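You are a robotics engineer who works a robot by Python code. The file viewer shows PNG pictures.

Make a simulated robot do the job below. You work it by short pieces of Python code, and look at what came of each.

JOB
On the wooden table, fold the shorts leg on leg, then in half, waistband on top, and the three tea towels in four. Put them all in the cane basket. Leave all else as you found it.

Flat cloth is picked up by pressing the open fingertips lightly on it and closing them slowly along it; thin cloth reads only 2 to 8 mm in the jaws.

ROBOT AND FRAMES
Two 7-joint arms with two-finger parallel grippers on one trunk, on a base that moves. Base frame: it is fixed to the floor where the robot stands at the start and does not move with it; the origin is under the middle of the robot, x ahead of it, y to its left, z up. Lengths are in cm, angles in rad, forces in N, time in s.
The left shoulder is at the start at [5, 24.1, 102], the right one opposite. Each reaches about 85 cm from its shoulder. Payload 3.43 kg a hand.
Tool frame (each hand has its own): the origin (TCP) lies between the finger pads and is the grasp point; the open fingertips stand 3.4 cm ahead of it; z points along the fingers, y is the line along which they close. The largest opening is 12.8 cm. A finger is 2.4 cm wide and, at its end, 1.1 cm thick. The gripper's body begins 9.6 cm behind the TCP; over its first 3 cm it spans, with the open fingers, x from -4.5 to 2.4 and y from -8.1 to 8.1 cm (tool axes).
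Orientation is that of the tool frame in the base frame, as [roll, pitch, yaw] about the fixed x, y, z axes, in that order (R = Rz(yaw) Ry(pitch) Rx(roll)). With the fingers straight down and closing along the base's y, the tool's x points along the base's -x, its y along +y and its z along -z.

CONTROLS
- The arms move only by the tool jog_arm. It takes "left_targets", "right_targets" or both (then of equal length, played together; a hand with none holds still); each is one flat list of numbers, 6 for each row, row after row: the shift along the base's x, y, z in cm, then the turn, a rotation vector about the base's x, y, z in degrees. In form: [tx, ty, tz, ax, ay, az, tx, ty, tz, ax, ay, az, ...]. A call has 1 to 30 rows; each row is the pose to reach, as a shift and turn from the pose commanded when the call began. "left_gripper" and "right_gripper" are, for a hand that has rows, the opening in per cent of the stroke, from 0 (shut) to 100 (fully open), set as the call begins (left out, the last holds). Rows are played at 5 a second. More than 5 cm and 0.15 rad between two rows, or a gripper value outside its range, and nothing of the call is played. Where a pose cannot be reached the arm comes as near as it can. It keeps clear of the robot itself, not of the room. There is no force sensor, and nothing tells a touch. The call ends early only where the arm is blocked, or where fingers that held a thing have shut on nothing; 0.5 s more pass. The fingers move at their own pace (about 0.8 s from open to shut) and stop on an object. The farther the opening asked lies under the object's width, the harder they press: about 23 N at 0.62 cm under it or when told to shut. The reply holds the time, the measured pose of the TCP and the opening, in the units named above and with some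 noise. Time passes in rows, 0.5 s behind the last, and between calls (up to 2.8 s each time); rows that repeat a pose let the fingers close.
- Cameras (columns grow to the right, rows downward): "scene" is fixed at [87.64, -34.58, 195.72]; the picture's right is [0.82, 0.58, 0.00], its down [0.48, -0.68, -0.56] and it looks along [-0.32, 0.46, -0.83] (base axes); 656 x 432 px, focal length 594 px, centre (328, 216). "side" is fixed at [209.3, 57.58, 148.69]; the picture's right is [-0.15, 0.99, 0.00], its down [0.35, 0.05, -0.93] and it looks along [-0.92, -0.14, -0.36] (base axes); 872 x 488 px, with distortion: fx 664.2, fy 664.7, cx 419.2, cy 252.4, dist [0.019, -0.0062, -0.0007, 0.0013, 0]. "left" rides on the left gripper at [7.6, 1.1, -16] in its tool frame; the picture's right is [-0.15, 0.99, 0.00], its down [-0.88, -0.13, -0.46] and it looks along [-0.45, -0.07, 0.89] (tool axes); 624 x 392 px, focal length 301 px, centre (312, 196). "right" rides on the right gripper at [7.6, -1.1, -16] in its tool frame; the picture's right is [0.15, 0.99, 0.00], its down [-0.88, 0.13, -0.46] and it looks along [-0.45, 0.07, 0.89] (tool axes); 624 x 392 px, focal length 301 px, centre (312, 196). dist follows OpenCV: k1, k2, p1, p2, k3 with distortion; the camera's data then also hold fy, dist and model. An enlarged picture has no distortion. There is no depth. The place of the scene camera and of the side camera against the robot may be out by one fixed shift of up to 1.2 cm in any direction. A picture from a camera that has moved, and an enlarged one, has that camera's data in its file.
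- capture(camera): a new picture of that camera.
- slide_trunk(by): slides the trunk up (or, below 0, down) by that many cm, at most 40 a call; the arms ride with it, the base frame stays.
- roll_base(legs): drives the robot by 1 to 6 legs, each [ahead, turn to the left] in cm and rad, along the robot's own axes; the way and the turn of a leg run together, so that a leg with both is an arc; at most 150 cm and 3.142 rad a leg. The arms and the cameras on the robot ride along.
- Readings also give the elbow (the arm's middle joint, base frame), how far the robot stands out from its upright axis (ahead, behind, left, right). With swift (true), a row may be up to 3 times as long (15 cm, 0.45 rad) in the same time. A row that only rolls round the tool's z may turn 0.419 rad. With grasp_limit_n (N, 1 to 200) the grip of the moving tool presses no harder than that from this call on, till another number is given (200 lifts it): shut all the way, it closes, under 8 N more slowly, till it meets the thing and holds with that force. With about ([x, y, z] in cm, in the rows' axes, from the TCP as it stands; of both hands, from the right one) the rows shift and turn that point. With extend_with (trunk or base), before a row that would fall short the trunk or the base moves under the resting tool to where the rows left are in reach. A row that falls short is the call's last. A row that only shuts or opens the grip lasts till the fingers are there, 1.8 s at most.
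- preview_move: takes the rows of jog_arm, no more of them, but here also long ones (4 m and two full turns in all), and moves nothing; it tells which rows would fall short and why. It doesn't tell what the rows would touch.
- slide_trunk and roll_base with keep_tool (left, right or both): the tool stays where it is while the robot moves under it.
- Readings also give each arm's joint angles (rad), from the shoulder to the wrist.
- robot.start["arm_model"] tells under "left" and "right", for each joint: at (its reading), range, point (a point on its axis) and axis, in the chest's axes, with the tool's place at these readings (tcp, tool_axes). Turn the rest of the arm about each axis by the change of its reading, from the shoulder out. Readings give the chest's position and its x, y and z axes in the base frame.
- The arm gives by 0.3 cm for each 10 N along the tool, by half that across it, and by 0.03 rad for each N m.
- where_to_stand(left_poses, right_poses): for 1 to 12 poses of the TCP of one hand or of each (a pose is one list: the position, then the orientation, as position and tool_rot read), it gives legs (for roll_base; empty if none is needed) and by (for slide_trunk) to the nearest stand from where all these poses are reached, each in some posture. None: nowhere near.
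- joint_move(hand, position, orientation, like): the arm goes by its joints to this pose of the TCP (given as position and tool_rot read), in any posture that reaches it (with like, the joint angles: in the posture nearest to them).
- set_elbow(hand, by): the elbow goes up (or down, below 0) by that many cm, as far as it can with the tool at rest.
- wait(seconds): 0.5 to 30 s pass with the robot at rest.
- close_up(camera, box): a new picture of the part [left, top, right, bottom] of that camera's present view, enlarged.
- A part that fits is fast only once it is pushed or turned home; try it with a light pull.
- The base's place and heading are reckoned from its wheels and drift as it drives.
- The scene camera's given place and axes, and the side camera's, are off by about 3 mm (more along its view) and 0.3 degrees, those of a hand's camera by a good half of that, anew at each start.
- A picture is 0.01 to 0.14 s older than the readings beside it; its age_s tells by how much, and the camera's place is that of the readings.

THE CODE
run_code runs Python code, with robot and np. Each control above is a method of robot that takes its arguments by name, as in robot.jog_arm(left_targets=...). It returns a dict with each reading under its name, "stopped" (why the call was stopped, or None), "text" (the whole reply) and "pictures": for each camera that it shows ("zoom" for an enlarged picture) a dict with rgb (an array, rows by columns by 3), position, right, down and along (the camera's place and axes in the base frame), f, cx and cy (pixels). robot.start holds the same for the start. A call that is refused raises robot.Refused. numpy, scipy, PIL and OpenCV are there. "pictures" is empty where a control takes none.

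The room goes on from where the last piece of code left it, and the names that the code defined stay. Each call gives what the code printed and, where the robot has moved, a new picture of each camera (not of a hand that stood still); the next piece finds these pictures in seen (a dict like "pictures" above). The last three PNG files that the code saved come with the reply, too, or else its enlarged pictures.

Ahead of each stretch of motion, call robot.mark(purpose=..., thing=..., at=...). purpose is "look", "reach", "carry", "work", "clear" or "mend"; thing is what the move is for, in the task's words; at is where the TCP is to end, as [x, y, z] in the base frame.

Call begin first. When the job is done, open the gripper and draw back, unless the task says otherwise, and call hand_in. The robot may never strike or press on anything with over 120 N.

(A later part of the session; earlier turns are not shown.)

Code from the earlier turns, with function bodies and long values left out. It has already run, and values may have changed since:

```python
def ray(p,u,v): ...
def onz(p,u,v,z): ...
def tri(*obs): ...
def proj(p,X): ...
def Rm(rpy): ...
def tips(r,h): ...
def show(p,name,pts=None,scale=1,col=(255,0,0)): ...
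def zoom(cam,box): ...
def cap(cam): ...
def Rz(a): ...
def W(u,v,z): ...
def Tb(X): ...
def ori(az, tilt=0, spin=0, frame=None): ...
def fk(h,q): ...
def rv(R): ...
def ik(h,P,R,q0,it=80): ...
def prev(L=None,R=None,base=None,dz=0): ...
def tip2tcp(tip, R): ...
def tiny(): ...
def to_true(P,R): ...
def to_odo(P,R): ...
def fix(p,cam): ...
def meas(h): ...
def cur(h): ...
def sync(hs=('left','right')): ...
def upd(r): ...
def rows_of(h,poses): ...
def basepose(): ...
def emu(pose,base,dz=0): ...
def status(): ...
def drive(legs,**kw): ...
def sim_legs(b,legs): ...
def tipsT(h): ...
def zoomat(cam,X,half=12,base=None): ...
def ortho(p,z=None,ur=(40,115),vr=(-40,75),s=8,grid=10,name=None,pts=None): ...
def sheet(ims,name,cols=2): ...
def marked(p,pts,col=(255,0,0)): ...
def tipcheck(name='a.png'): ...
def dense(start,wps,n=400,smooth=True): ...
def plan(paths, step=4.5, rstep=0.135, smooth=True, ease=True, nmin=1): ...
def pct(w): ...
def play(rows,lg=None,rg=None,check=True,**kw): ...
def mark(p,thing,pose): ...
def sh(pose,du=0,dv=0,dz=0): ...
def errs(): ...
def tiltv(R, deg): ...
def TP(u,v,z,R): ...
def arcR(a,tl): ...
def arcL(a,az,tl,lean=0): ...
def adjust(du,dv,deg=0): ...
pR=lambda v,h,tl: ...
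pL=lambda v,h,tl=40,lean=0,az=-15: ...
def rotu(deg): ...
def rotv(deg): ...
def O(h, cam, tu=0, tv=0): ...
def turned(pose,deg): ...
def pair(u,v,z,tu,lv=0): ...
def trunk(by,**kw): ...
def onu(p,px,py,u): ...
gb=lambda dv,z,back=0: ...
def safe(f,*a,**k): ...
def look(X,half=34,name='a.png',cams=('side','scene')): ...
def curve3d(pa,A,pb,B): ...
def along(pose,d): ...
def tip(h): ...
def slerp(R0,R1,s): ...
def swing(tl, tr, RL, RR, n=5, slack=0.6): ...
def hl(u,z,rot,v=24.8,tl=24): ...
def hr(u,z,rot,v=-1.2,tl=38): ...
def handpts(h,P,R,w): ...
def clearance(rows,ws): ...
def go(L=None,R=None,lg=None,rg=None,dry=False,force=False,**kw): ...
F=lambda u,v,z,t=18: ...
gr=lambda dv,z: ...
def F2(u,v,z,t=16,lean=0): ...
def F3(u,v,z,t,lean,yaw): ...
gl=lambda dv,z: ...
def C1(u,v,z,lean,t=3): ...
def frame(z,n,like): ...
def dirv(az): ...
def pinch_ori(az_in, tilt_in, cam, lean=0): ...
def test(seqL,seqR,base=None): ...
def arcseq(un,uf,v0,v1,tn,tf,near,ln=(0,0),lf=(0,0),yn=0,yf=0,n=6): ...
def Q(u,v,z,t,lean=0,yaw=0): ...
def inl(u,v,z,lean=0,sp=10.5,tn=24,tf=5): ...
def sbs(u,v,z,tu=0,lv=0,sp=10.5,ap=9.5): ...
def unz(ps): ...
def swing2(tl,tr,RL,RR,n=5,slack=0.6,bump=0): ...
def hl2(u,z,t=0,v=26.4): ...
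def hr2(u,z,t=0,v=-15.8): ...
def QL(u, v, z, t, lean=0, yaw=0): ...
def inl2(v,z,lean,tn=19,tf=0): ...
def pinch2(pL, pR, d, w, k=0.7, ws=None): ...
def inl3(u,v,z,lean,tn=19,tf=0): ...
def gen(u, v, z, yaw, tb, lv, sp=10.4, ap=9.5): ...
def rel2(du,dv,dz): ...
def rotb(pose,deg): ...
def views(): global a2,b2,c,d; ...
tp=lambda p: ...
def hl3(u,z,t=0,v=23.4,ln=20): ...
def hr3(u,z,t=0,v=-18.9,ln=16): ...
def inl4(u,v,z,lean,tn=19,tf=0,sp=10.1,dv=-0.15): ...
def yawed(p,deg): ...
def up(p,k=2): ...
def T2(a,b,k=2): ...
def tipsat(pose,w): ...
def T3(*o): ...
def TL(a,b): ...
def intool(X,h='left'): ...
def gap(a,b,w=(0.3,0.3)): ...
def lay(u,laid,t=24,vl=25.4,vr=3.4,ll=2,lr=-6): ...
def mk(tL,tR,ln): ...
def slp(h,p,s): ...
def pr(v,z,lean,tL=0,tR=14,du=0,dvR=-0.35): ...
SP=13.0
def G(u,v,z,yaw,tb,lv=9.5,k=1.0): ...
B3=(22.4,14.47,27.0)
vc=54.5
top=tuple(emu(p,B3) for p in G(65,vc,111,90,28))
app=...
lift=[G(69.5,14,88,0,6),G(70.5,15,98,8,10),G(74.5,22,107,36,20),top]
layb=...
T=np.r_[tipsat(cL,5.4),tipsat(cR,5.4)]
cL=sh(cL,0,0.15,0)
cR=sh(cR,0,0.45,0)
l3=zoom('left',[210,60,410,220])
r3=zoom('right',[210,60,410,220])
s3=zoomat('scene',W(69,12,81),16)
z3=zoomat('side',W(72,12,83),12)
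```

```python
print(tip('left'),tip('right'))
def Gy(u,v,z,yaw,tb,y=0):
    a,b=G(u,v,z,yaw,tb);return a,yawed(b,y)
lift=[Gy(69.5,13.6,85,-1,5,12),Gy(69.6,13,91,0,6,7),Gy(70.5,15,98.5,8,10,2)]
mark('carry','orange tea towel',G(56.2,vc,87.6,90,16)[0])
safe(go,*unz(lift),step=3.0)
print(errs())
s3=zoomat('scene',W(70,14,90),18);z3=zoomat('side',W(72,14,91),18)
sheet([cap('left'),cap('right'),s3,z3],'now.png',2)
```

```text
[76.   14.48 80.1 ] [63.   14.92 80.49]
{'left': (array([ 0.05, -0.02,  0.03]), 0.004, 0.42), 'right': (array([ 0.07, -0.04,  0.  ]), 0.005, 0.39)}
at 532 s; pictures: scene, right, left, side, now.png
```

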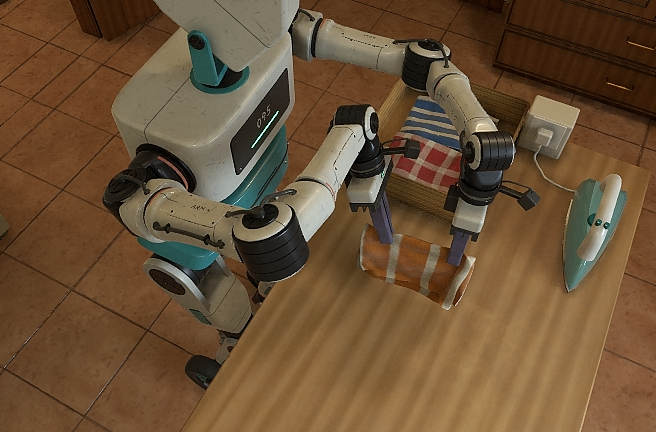

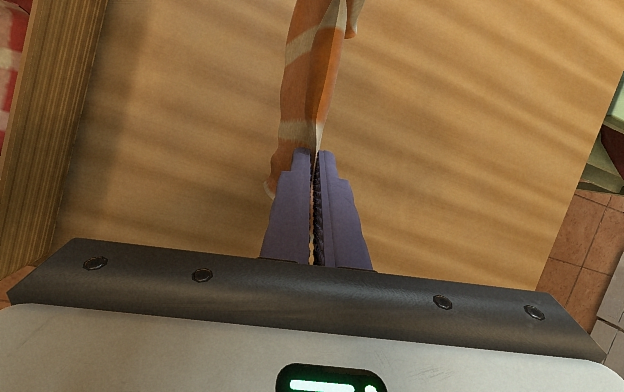

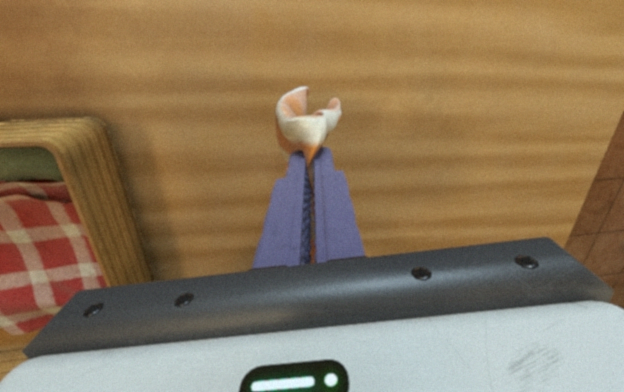

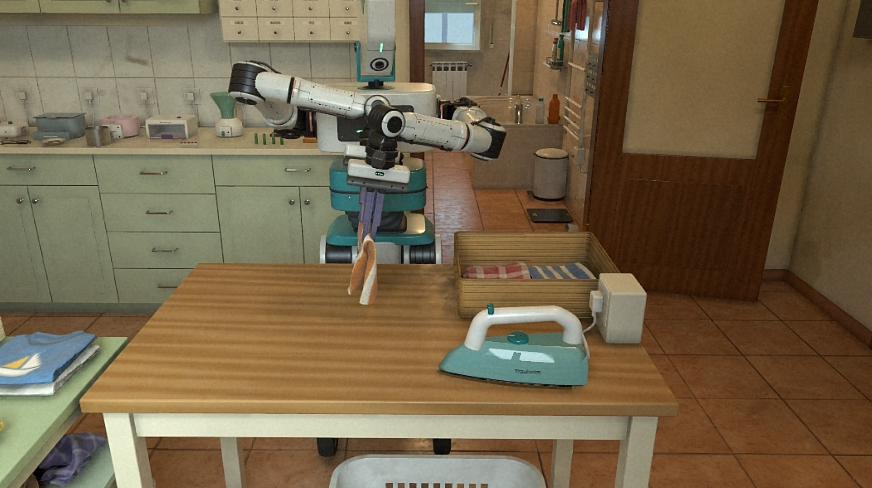

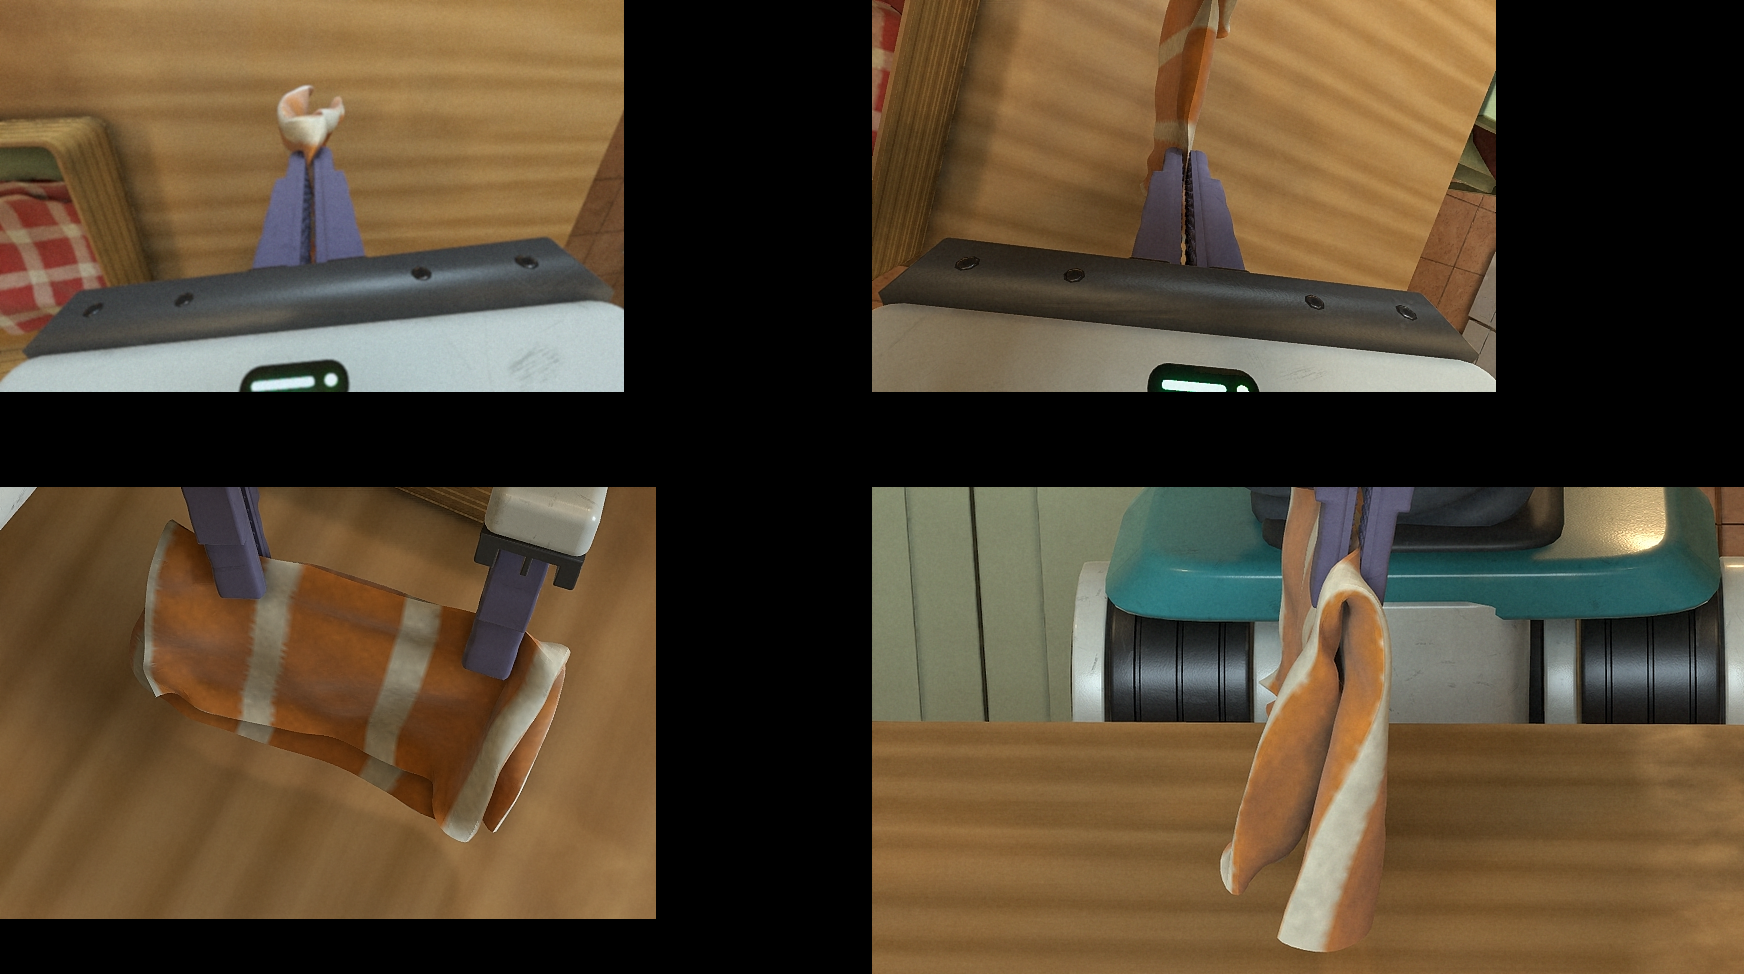

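```python
top=tuple(emu(p,B3) for p in G(65,vc,109,90,28))
ps=[G(73.5,20.5,105,33,18),top]
safe(go,*unz(ps),step=3.5,rstep=0.11)
print(errs())
drive([[0,np.radians(27.0-basepose()[2])]])
status()
sc=cap('scene');sd=cap('side')
tipcheck('a.png')
s3=zoomat('scene',W(64,54,95),26);z3=zoomat('side',W(66,54,98),26)
sheet([cap('left'),cap('right'),s3,z3],'now.png',2)
```

```text
{'left': (array([ 0.01, -0.05, -0.01]), 0.003, 0.42), 'right': (array([ 0.01, -0.07, -0.01]), 0.004, 0.38)}
left tcp(uvz) [ 63.51  60.89 112.06] err [0. 0. 0.] rot err 0.000 w 0.42 q [ 1.54  0.79 -1.02  1.59 -1.73  1.63  1.85] elbow [ 27.21  67.3  117.9 ]
right tcp(uvz) [ 63.6   46.81 112.23] err [0. 0. 0.] rot err 0.000 w 0.38 q [ 2.05 -0.02 -1.66  1.44 -1.65  1.39  0.31] elbow [ 61.36  10.25 131.7 ]
base [22.51 14.34 26.92] chest z 117.66 t 538.4 stopped None
at 540 s; pictures: scene, right, left, side, a.png, now.png
```

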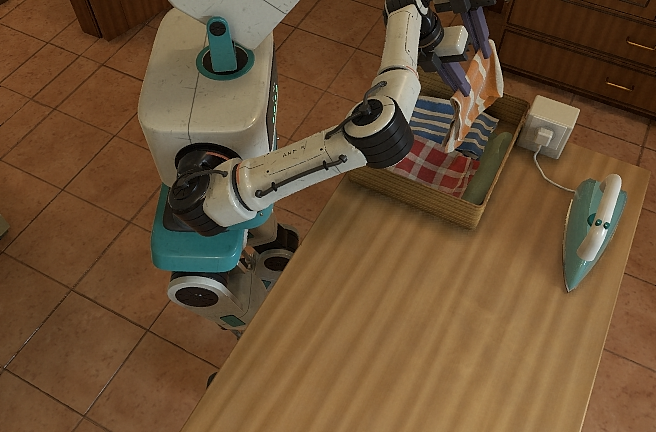

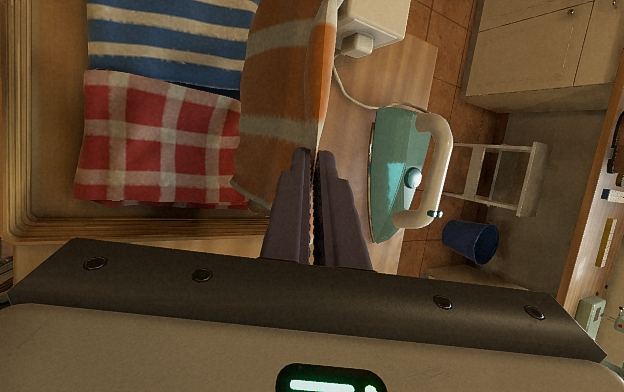

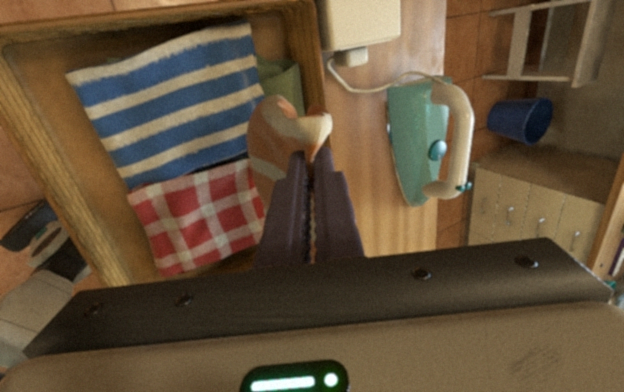

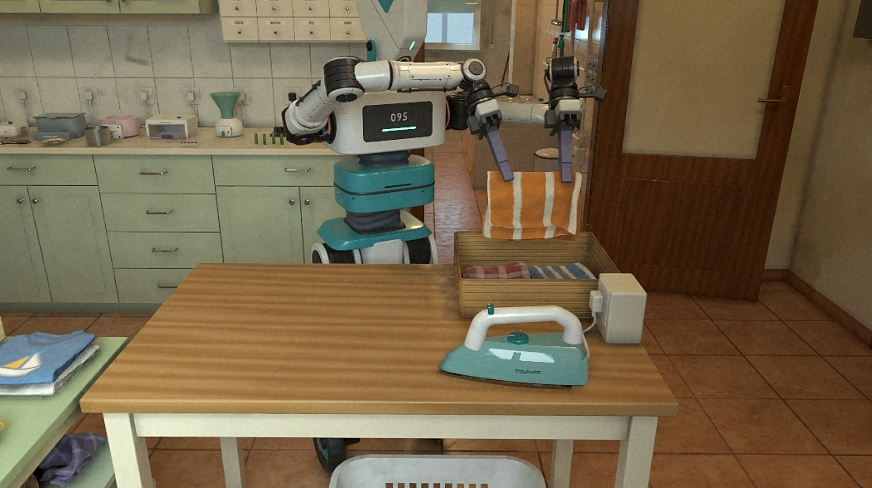

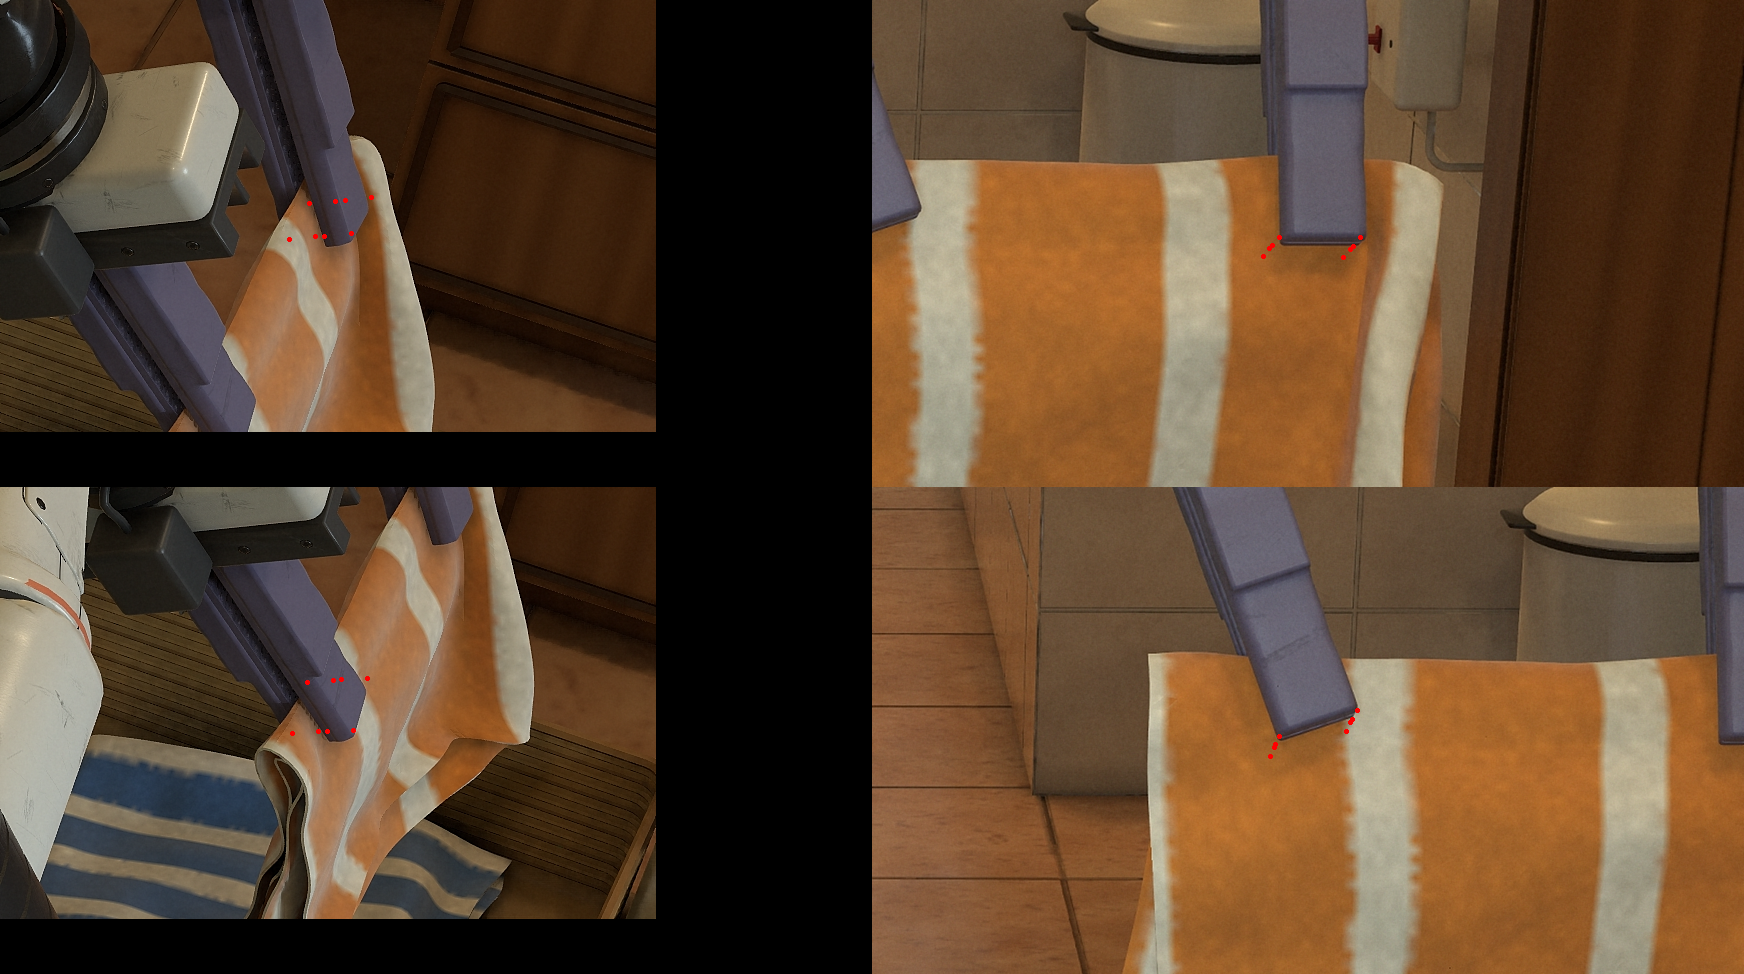

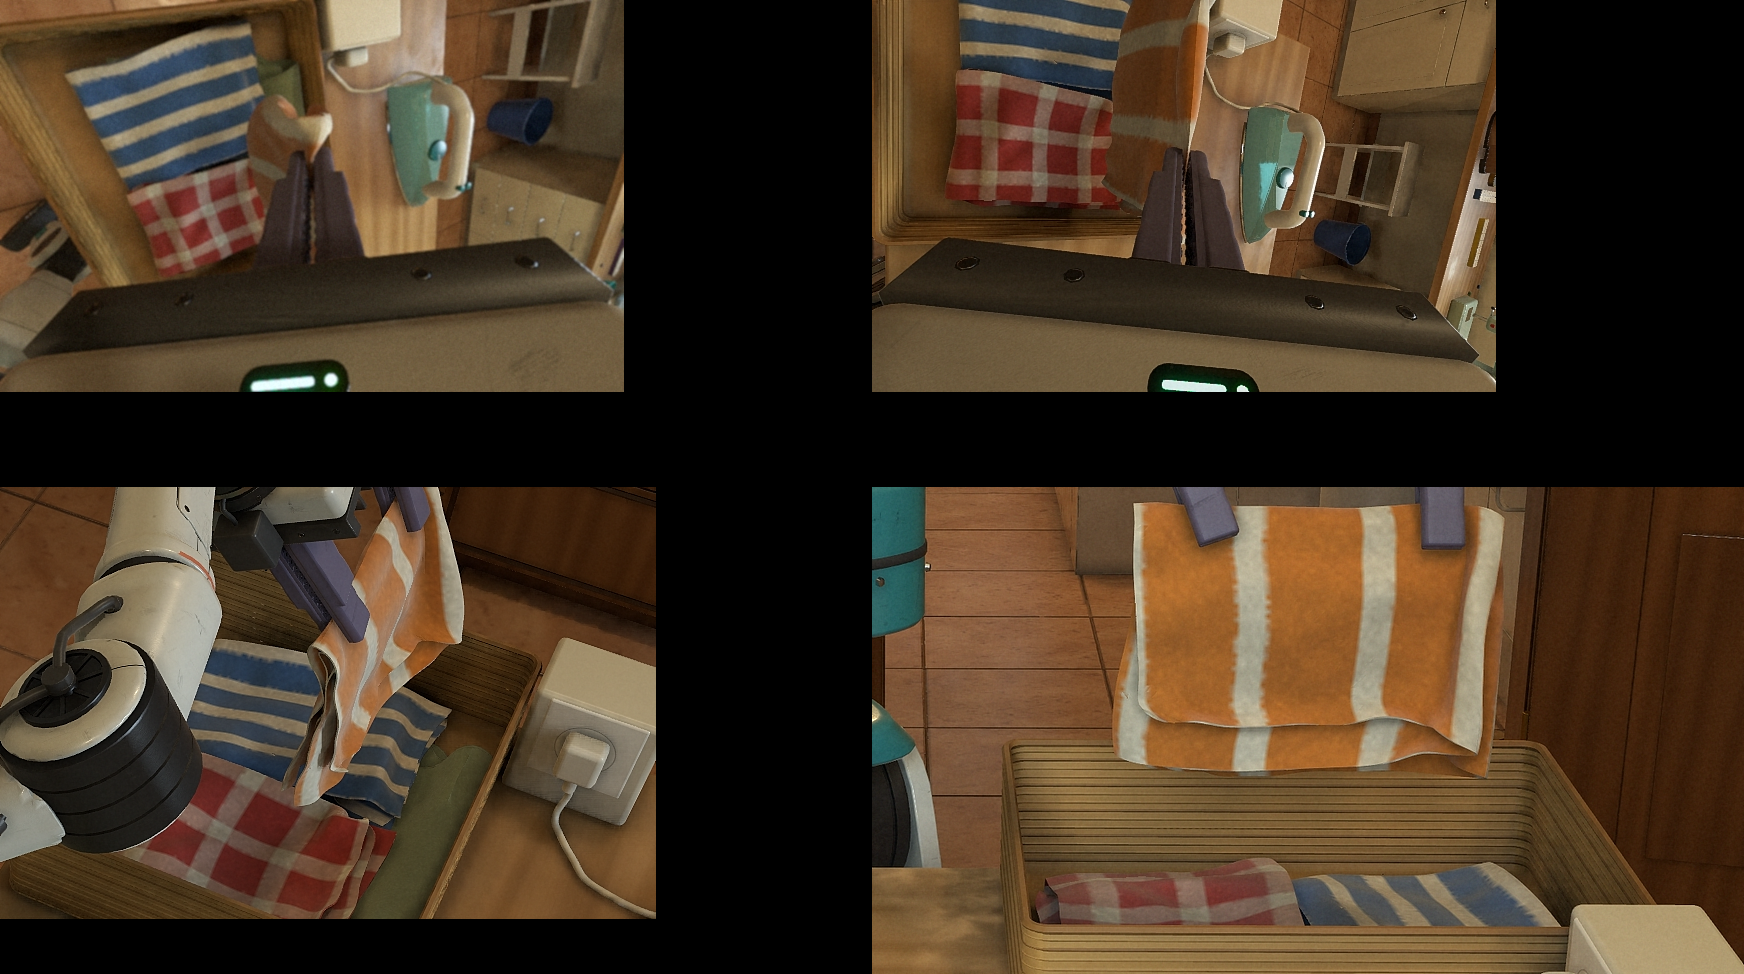

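```python
status()
l3=cap('left');r3=cap('right');s3=zoomat('scene',W(64,54,95),26);z3=zoomat('side',W(66,54,98),26)
sheet([l3,r3,s3,z3],'now.png',2)
r4=zoom('right',[60,40,330,230]);up(r4).save('a.png')
s4=zoomat('scene',W(64,50,90),16);up(s4).save('b.png')
print(tip('left'),tip('right'))
```

```text
left tcp(uvz) [ 63.51  60.89 112.06] err [0. 0. 0.] rot err 0.000 w 0.42 q [ 1.54  0.79 -1.02  1.59 -1.73  1.63  1.85] elbow [ 27.21  67.3  117.9 ]
right tcp(uvz) [ 63.6   46.81 112.23] err [0. 0. 0.] rot err 0.000 w 0.38 q [ 2.05 -0.02 -1.66  1.44 -1.65  1.39  0.31] elbow [ 61.36  10.25 131.7 ]
base [22.51 14.34 26.92] chest z 117.66 t 538.4 stopped None
[ 65.1   60.89 109.05] [ 65.12  47.92 109.39]
at 540 s; pictures: now.png, a.png, b.png
```

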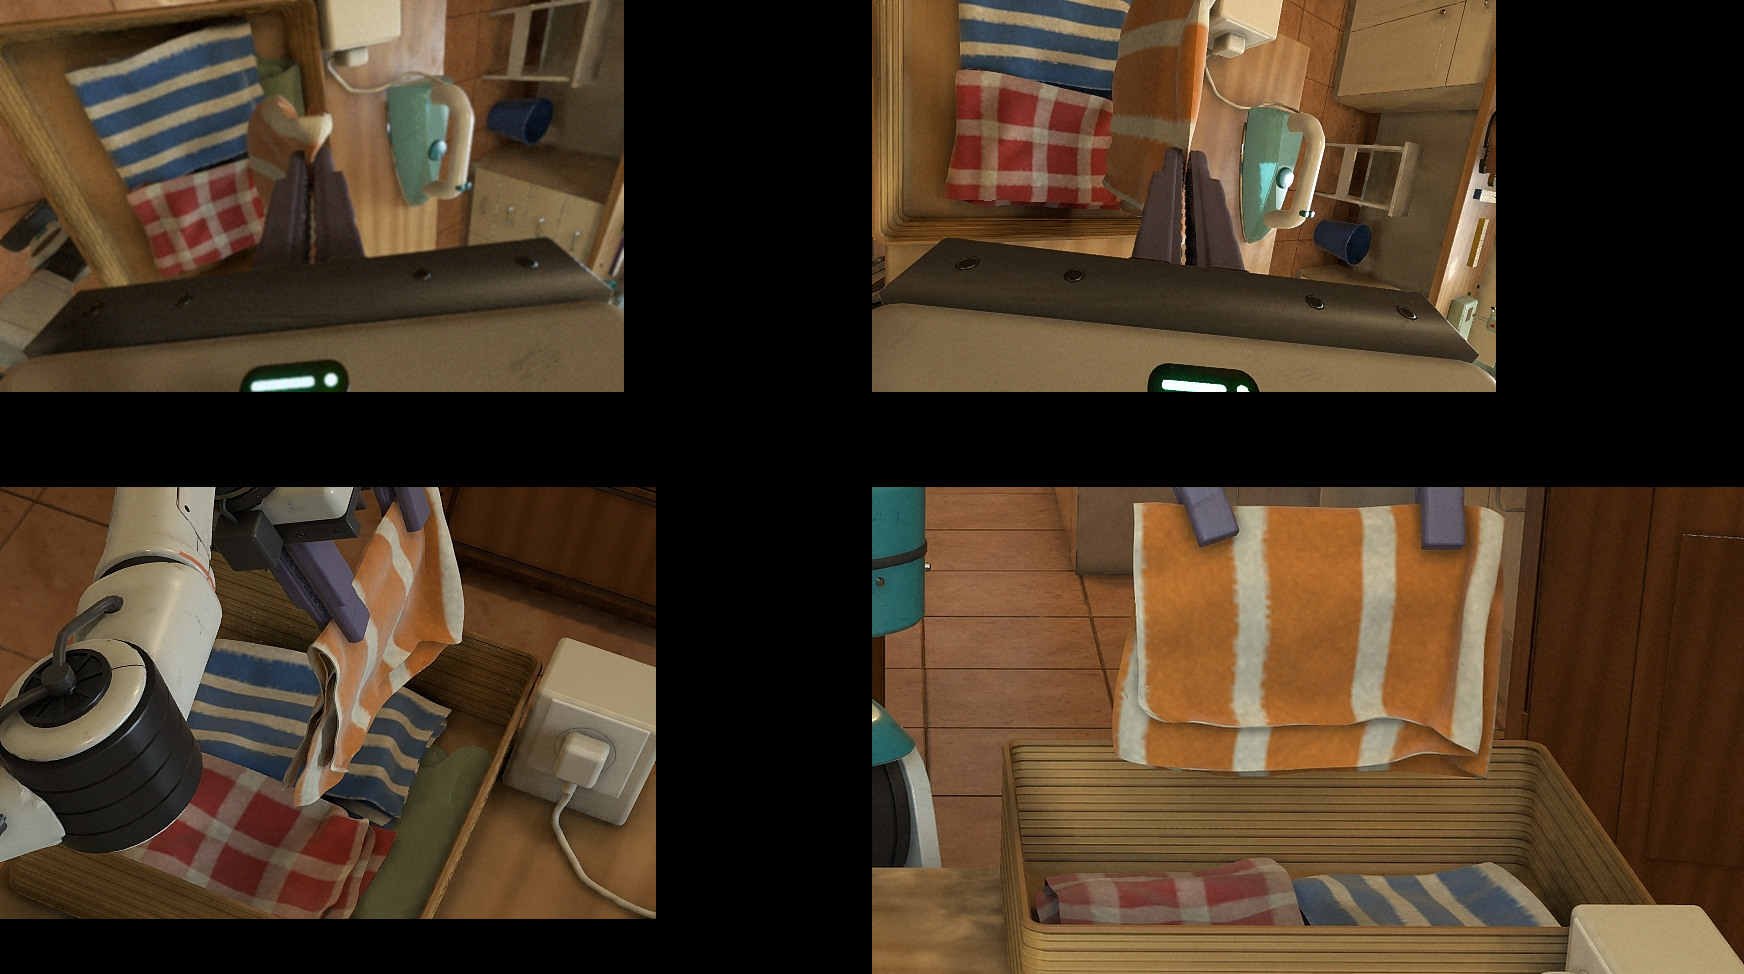

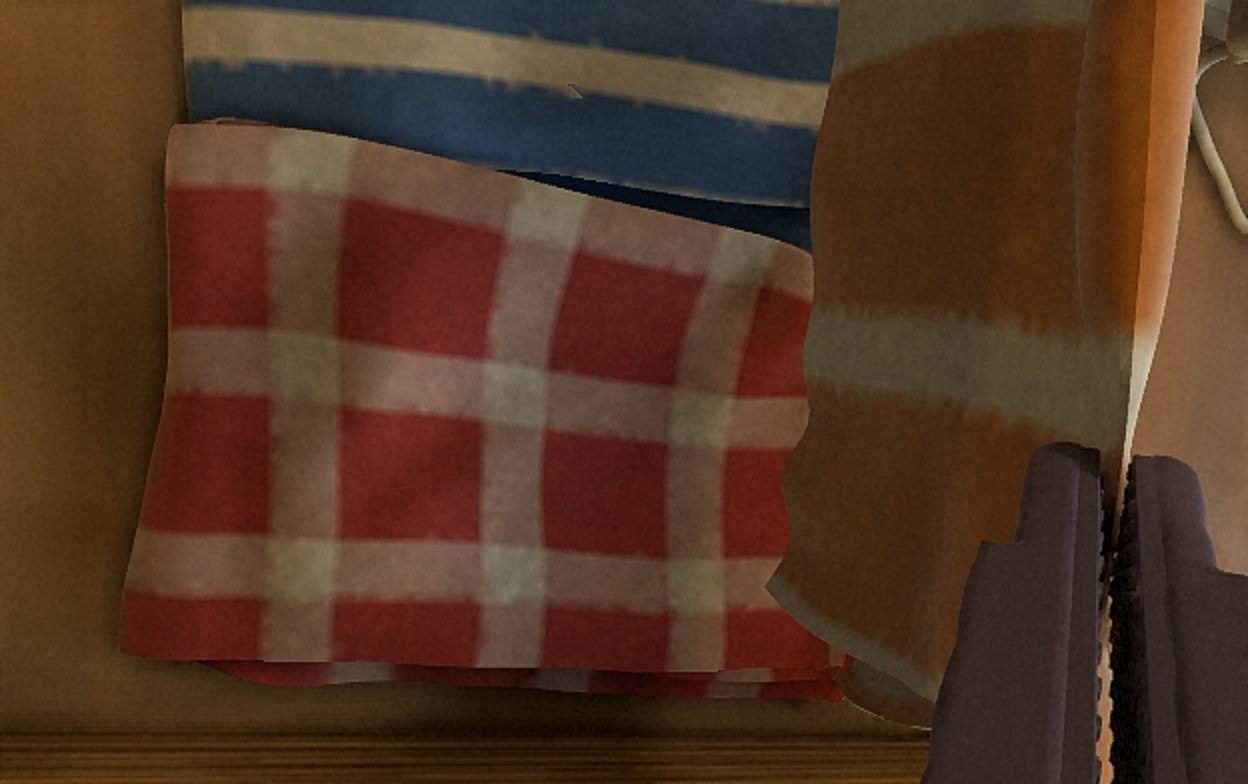

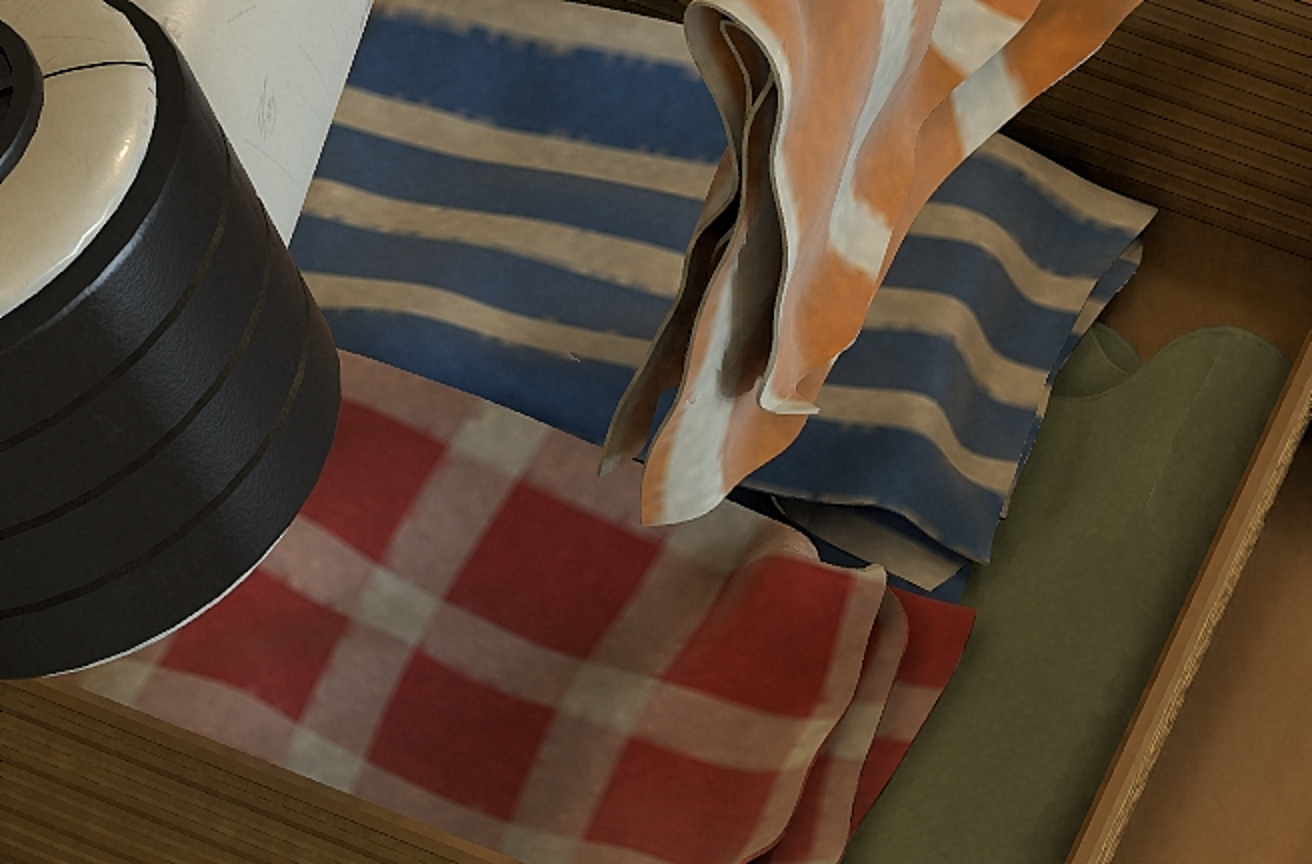

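```python
def TT(a,b): return T3((r4,a[0]/2,a[1]/2),(s4,b[0]/2,b[1]/2))
print('bottom layer corner',TT((766,587),(602,476)))
print('third layer corner',T3((s4,645/2,524/2),(z3,1114-872,752-487)))
print('top corner far',T3((s3,462,642-487),(z3,1478-872,752-487)))
print('red a',TT((515,393),(402,606)),'red b',TT((697,415),(608,695)),'red c',TT((550,205),(500,440)),'red d',TT((512,573),(325,760)))
print('blue speck',TT((575,92),(575,357)))
print([onu(z3,x-872,y-487,66).round(1) for x,y in((1135,765),(1250,775),(1380,772),(1487,776))])
```

```text
bottom layer corner (array([63.94, 44.45, 94.23]), [0.01, 0.01])
third layer corner (array([65.65, 42.07, 96.33]), [0.28, 0.28])
top corner far (array([71.43, 62.55, 98.35]), [0.47, 0.47])
red a (array([58.75, 48.6 , 82.06]), [0.07, 0.07]) red b (array([64.54, 48.69, 81.66]), [0.01, 0.01]) red c (array([59.14, 54.51, 82.77]), [0.1, 0.1]) red d (array([59.03, 42.77, 82.39]), [0.08, 0.08])
blue speck (array([59.71, 58.1 , 82.76]), [0.0, 0.0])
[array([66. , 43.5, 95.8]), array([66. , 50.5, 95.2]), array([66. , 58.3, 95.5]), array([66. , 64.8, 95.3])]
at 540 s; pictures: none, as the robot has not moved
```

```python
vc=54.5
layb=[G(u,vc,z,90,tb) for u,z,tb in((67.6,104,30),(69.4,99.6,32),(68.6,96.9,32),(65.4,94.0,29),(61.6,91.0,25),(58.4,88.4,20),(55.9,85.9,16))]
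rel=[G(u,vc,z,90,tb) for u,z,tb in((53.6,86.1,9),(52.0,87.2,3),(53,93,5),(55,102,10))]
print(prev(*unz(layb+rel)))
go(*unz(layb),dry=True)
mark('carry','orange tea towel',layb[-1][0])
safe(go,*unz(layb),step=2.4)
status()
s3=zoomat('scene',W(61,54,85),22);z3=zoomat('side',W(61,54,88),22)
sheet([cap('left'),cap('right'),s3,z3],'now.png',2)
```

```text
every row is in reach
left tcp(uvz) [54.96 61.   89.17] err [-0. -0.  0.] rot err 0.006 w 0.4 q [ 1.12  1.02 -1.18  1.85 -1.88  1.36  1.89] elbow [ 19.17  68.31 110.5 ]
right tcp(uvz) [54.99 46.87 89.37] err [-0.03 -0.02 -0.01] rot err 0.002 w 0.38 q [ 1.67 -0.12 -1.88  1.58 -1.92  1.14  0.69] elbow [ 62.65  14.1  120.1 ]
base [22.51 14.34 26.92] chest z 117.68 t 542.8 stopped None
at 543 s; pictures: scene, right, left, side, now.png
```

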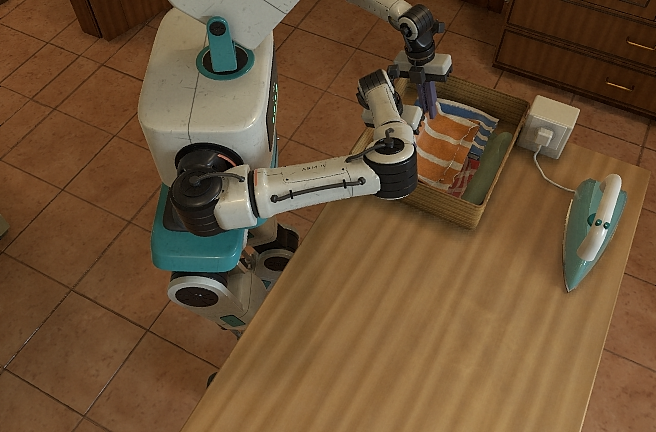

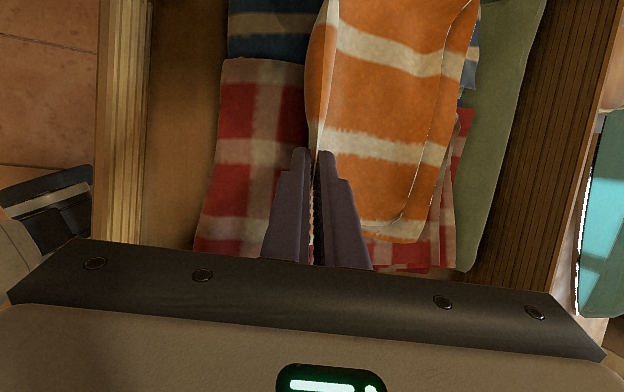

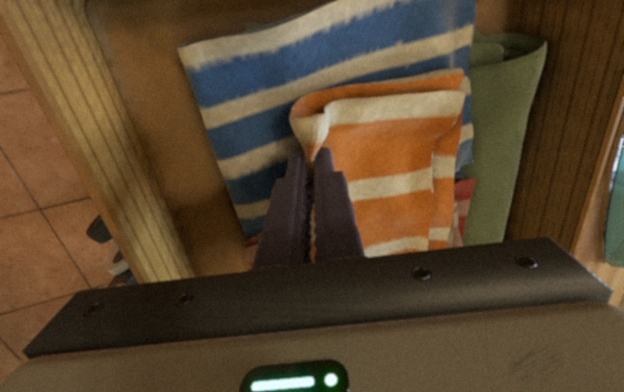

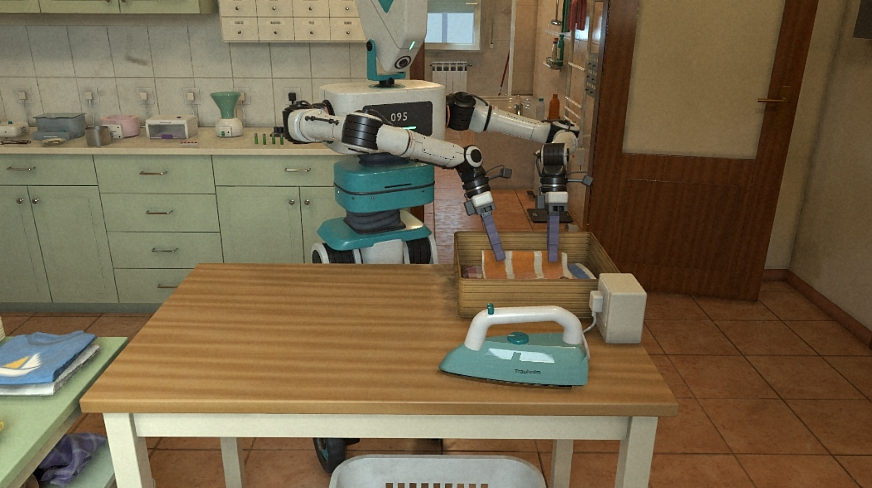

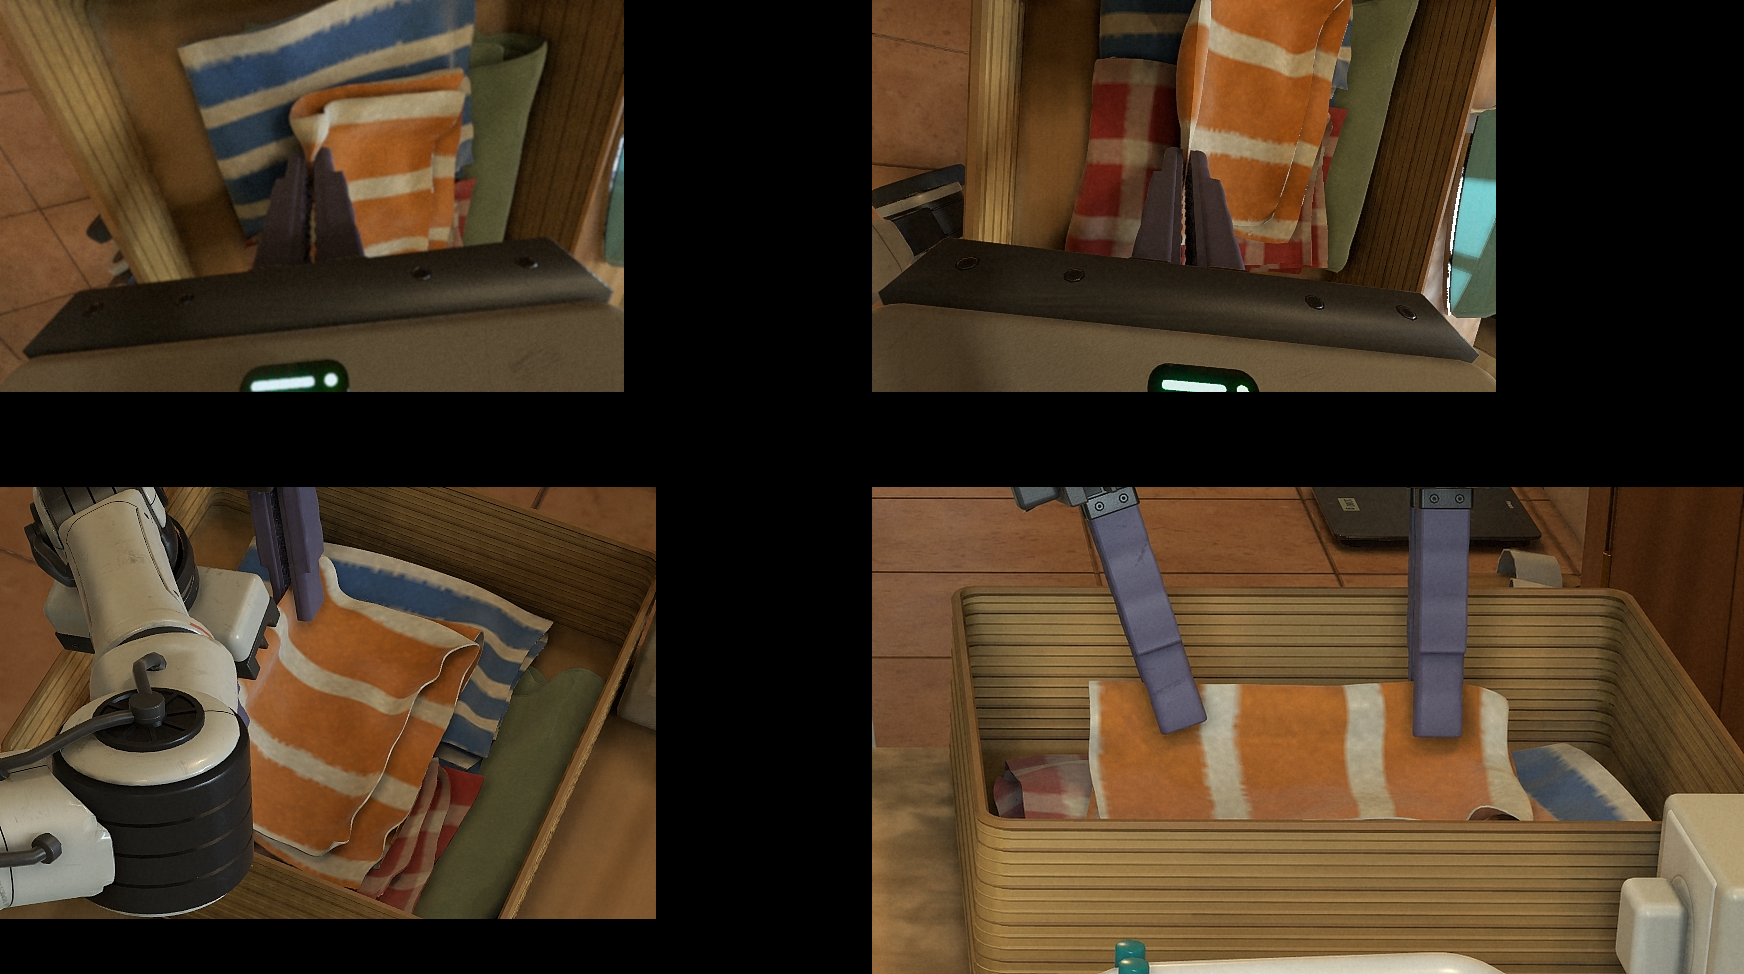

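```python
rel=[G(u,vc,z,90,tb) for u,z,tb in((53.6,85.9,9),(51.4,86.6,3),(51.6,92,4),(52.5,101,8))]
mark('clear','orange tea towel',rel[-1][0])
safe(go,[cur('left')],[cur('right')],lg=2.8,rg=2.8,nmin=2,ease=False)
safe(go,*unz(rel),step=2.4)
status()
s3=zoomat('scene',W(61,54,85),22);z3=zoomat('side',W(61,54,88),22)
sheet([cap('left'),cap('right'),s3,z3],'now.png',2)
```

```text
left tcp(uvz) [ 52.04  61.01 104.39] err [0.01 0.01 0.02] rot err 0.005 w 2.79 q [ 1.42  0.95 -1.05  1.8  -1.61  1.85  1.9 ] elbow [ 22.26  68.65 115.8 ]
right tcp(uvz) [ 52.04  46.91 104.59] err [-0.01  0.02  0.02] rot err 0.003 w 2.78 q [ 1.86 -0.07 -1.57  1.56 -1.57  1.34  0.54] elbow [ 62.5  12.4 126.5]
base [22.51 14.34 26.92] chest z 117.67 t 546.5 stopped None
at 546 s; pictures: scene, right, left, side, now.png
```

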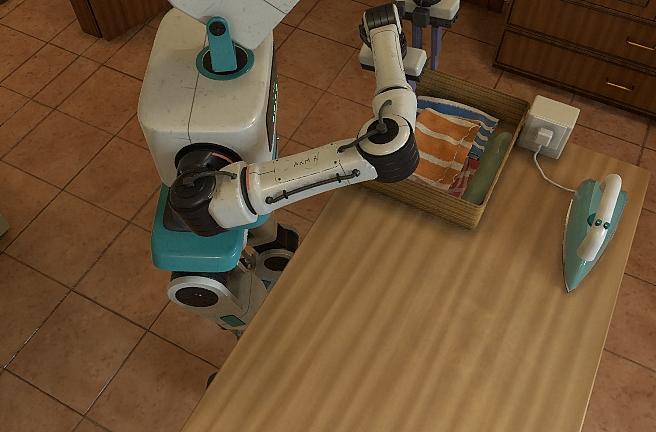

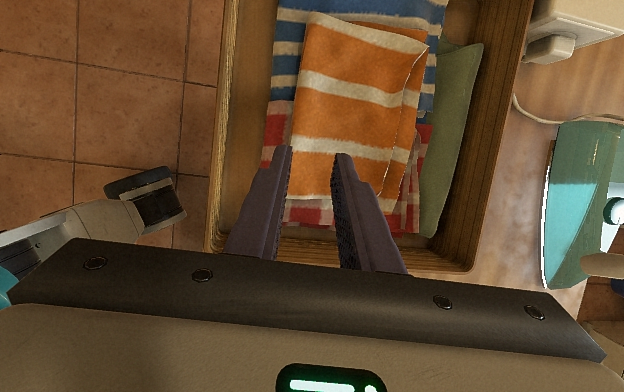

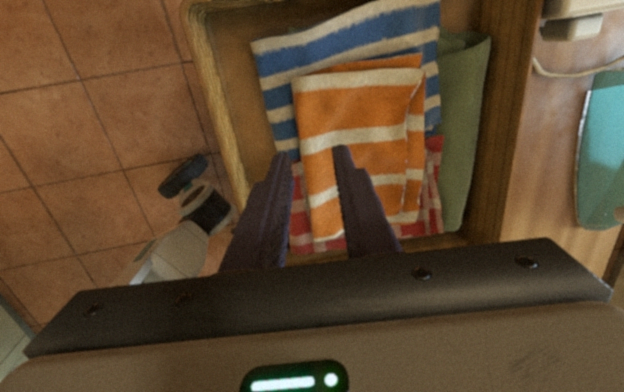

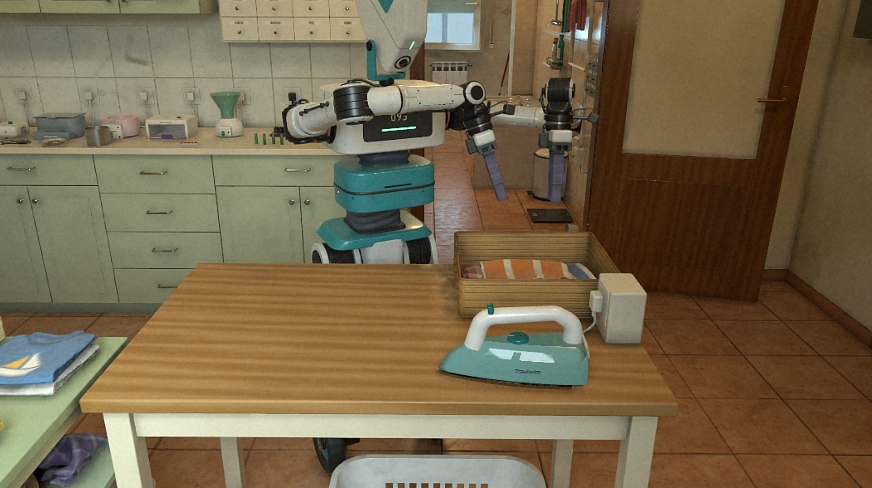

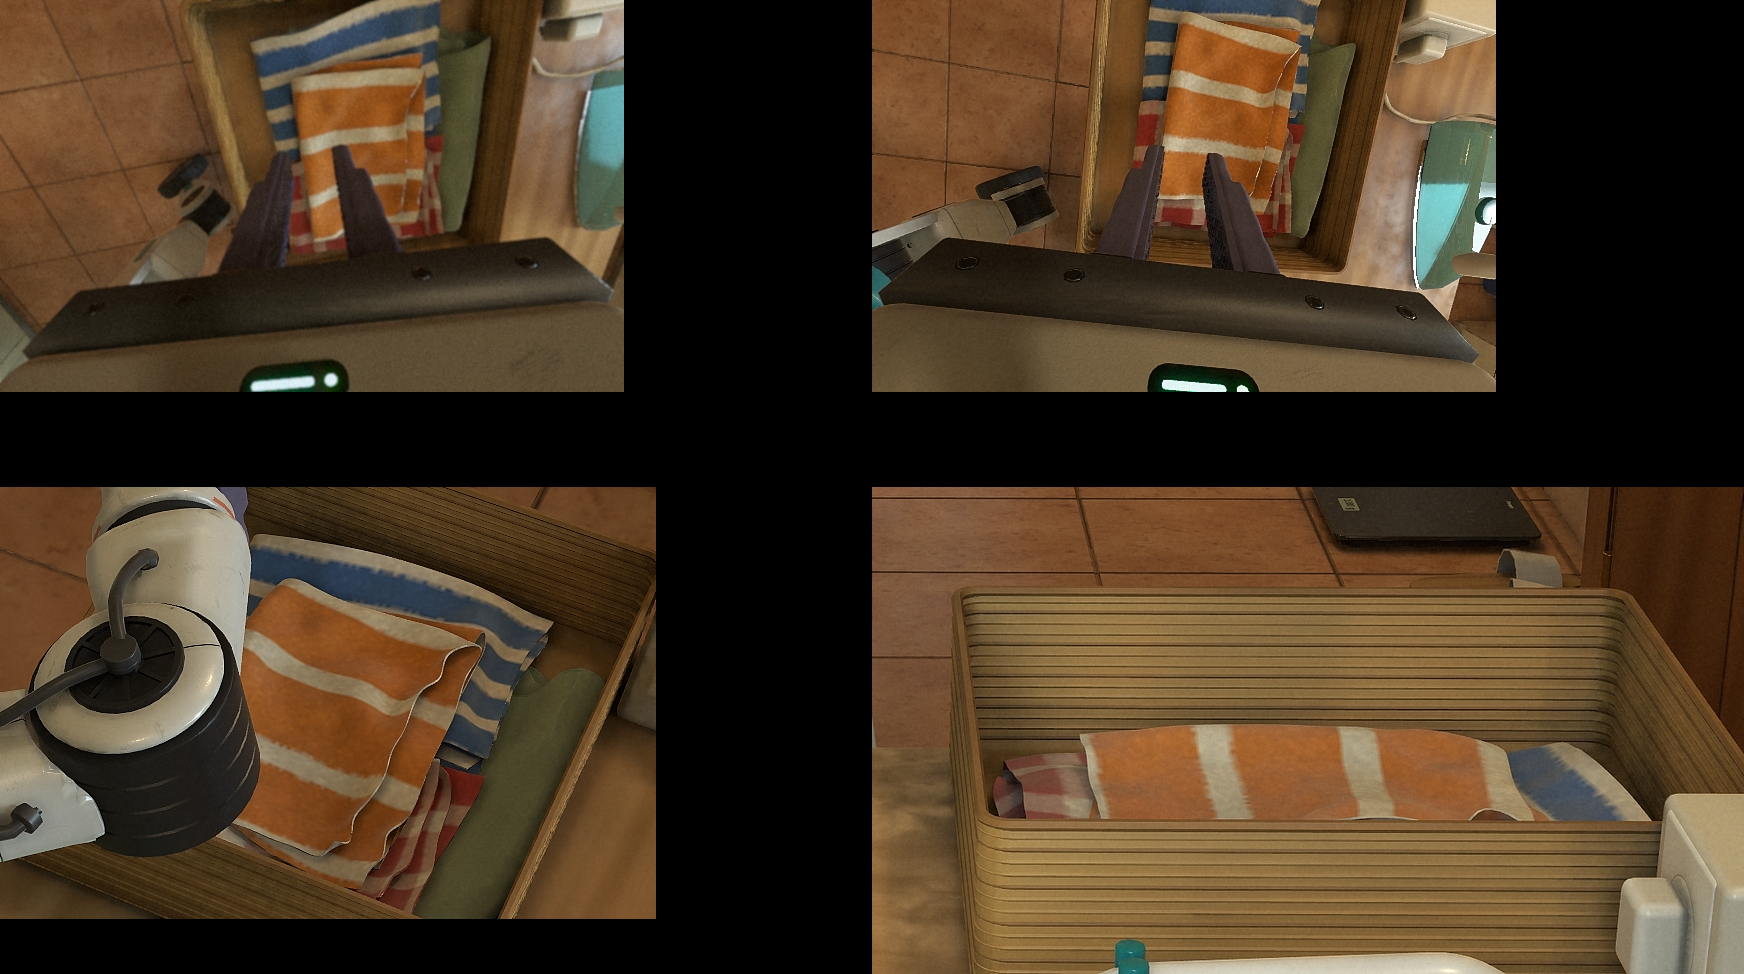

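```python
l3=zoom('left',[225,0,505,260]);r3=zoom('right',[245,0,505,250])
sheet([ortho(p,z=84.3,ur=(42,82),vr=(33,76),s=14,grid=5) for p in(l3,r3,s3)],'a.png',3)
p0=robot.start['pictures'];print(list(p0))
sd=cap('side');sc=cap('scene')
sheet([p0['side'],sd,p0['scene'],sc],'b.png',2)
```

```text
['scene', 'right', 'left', 'side']
at 546 s; pictures: a.png, b.png
```

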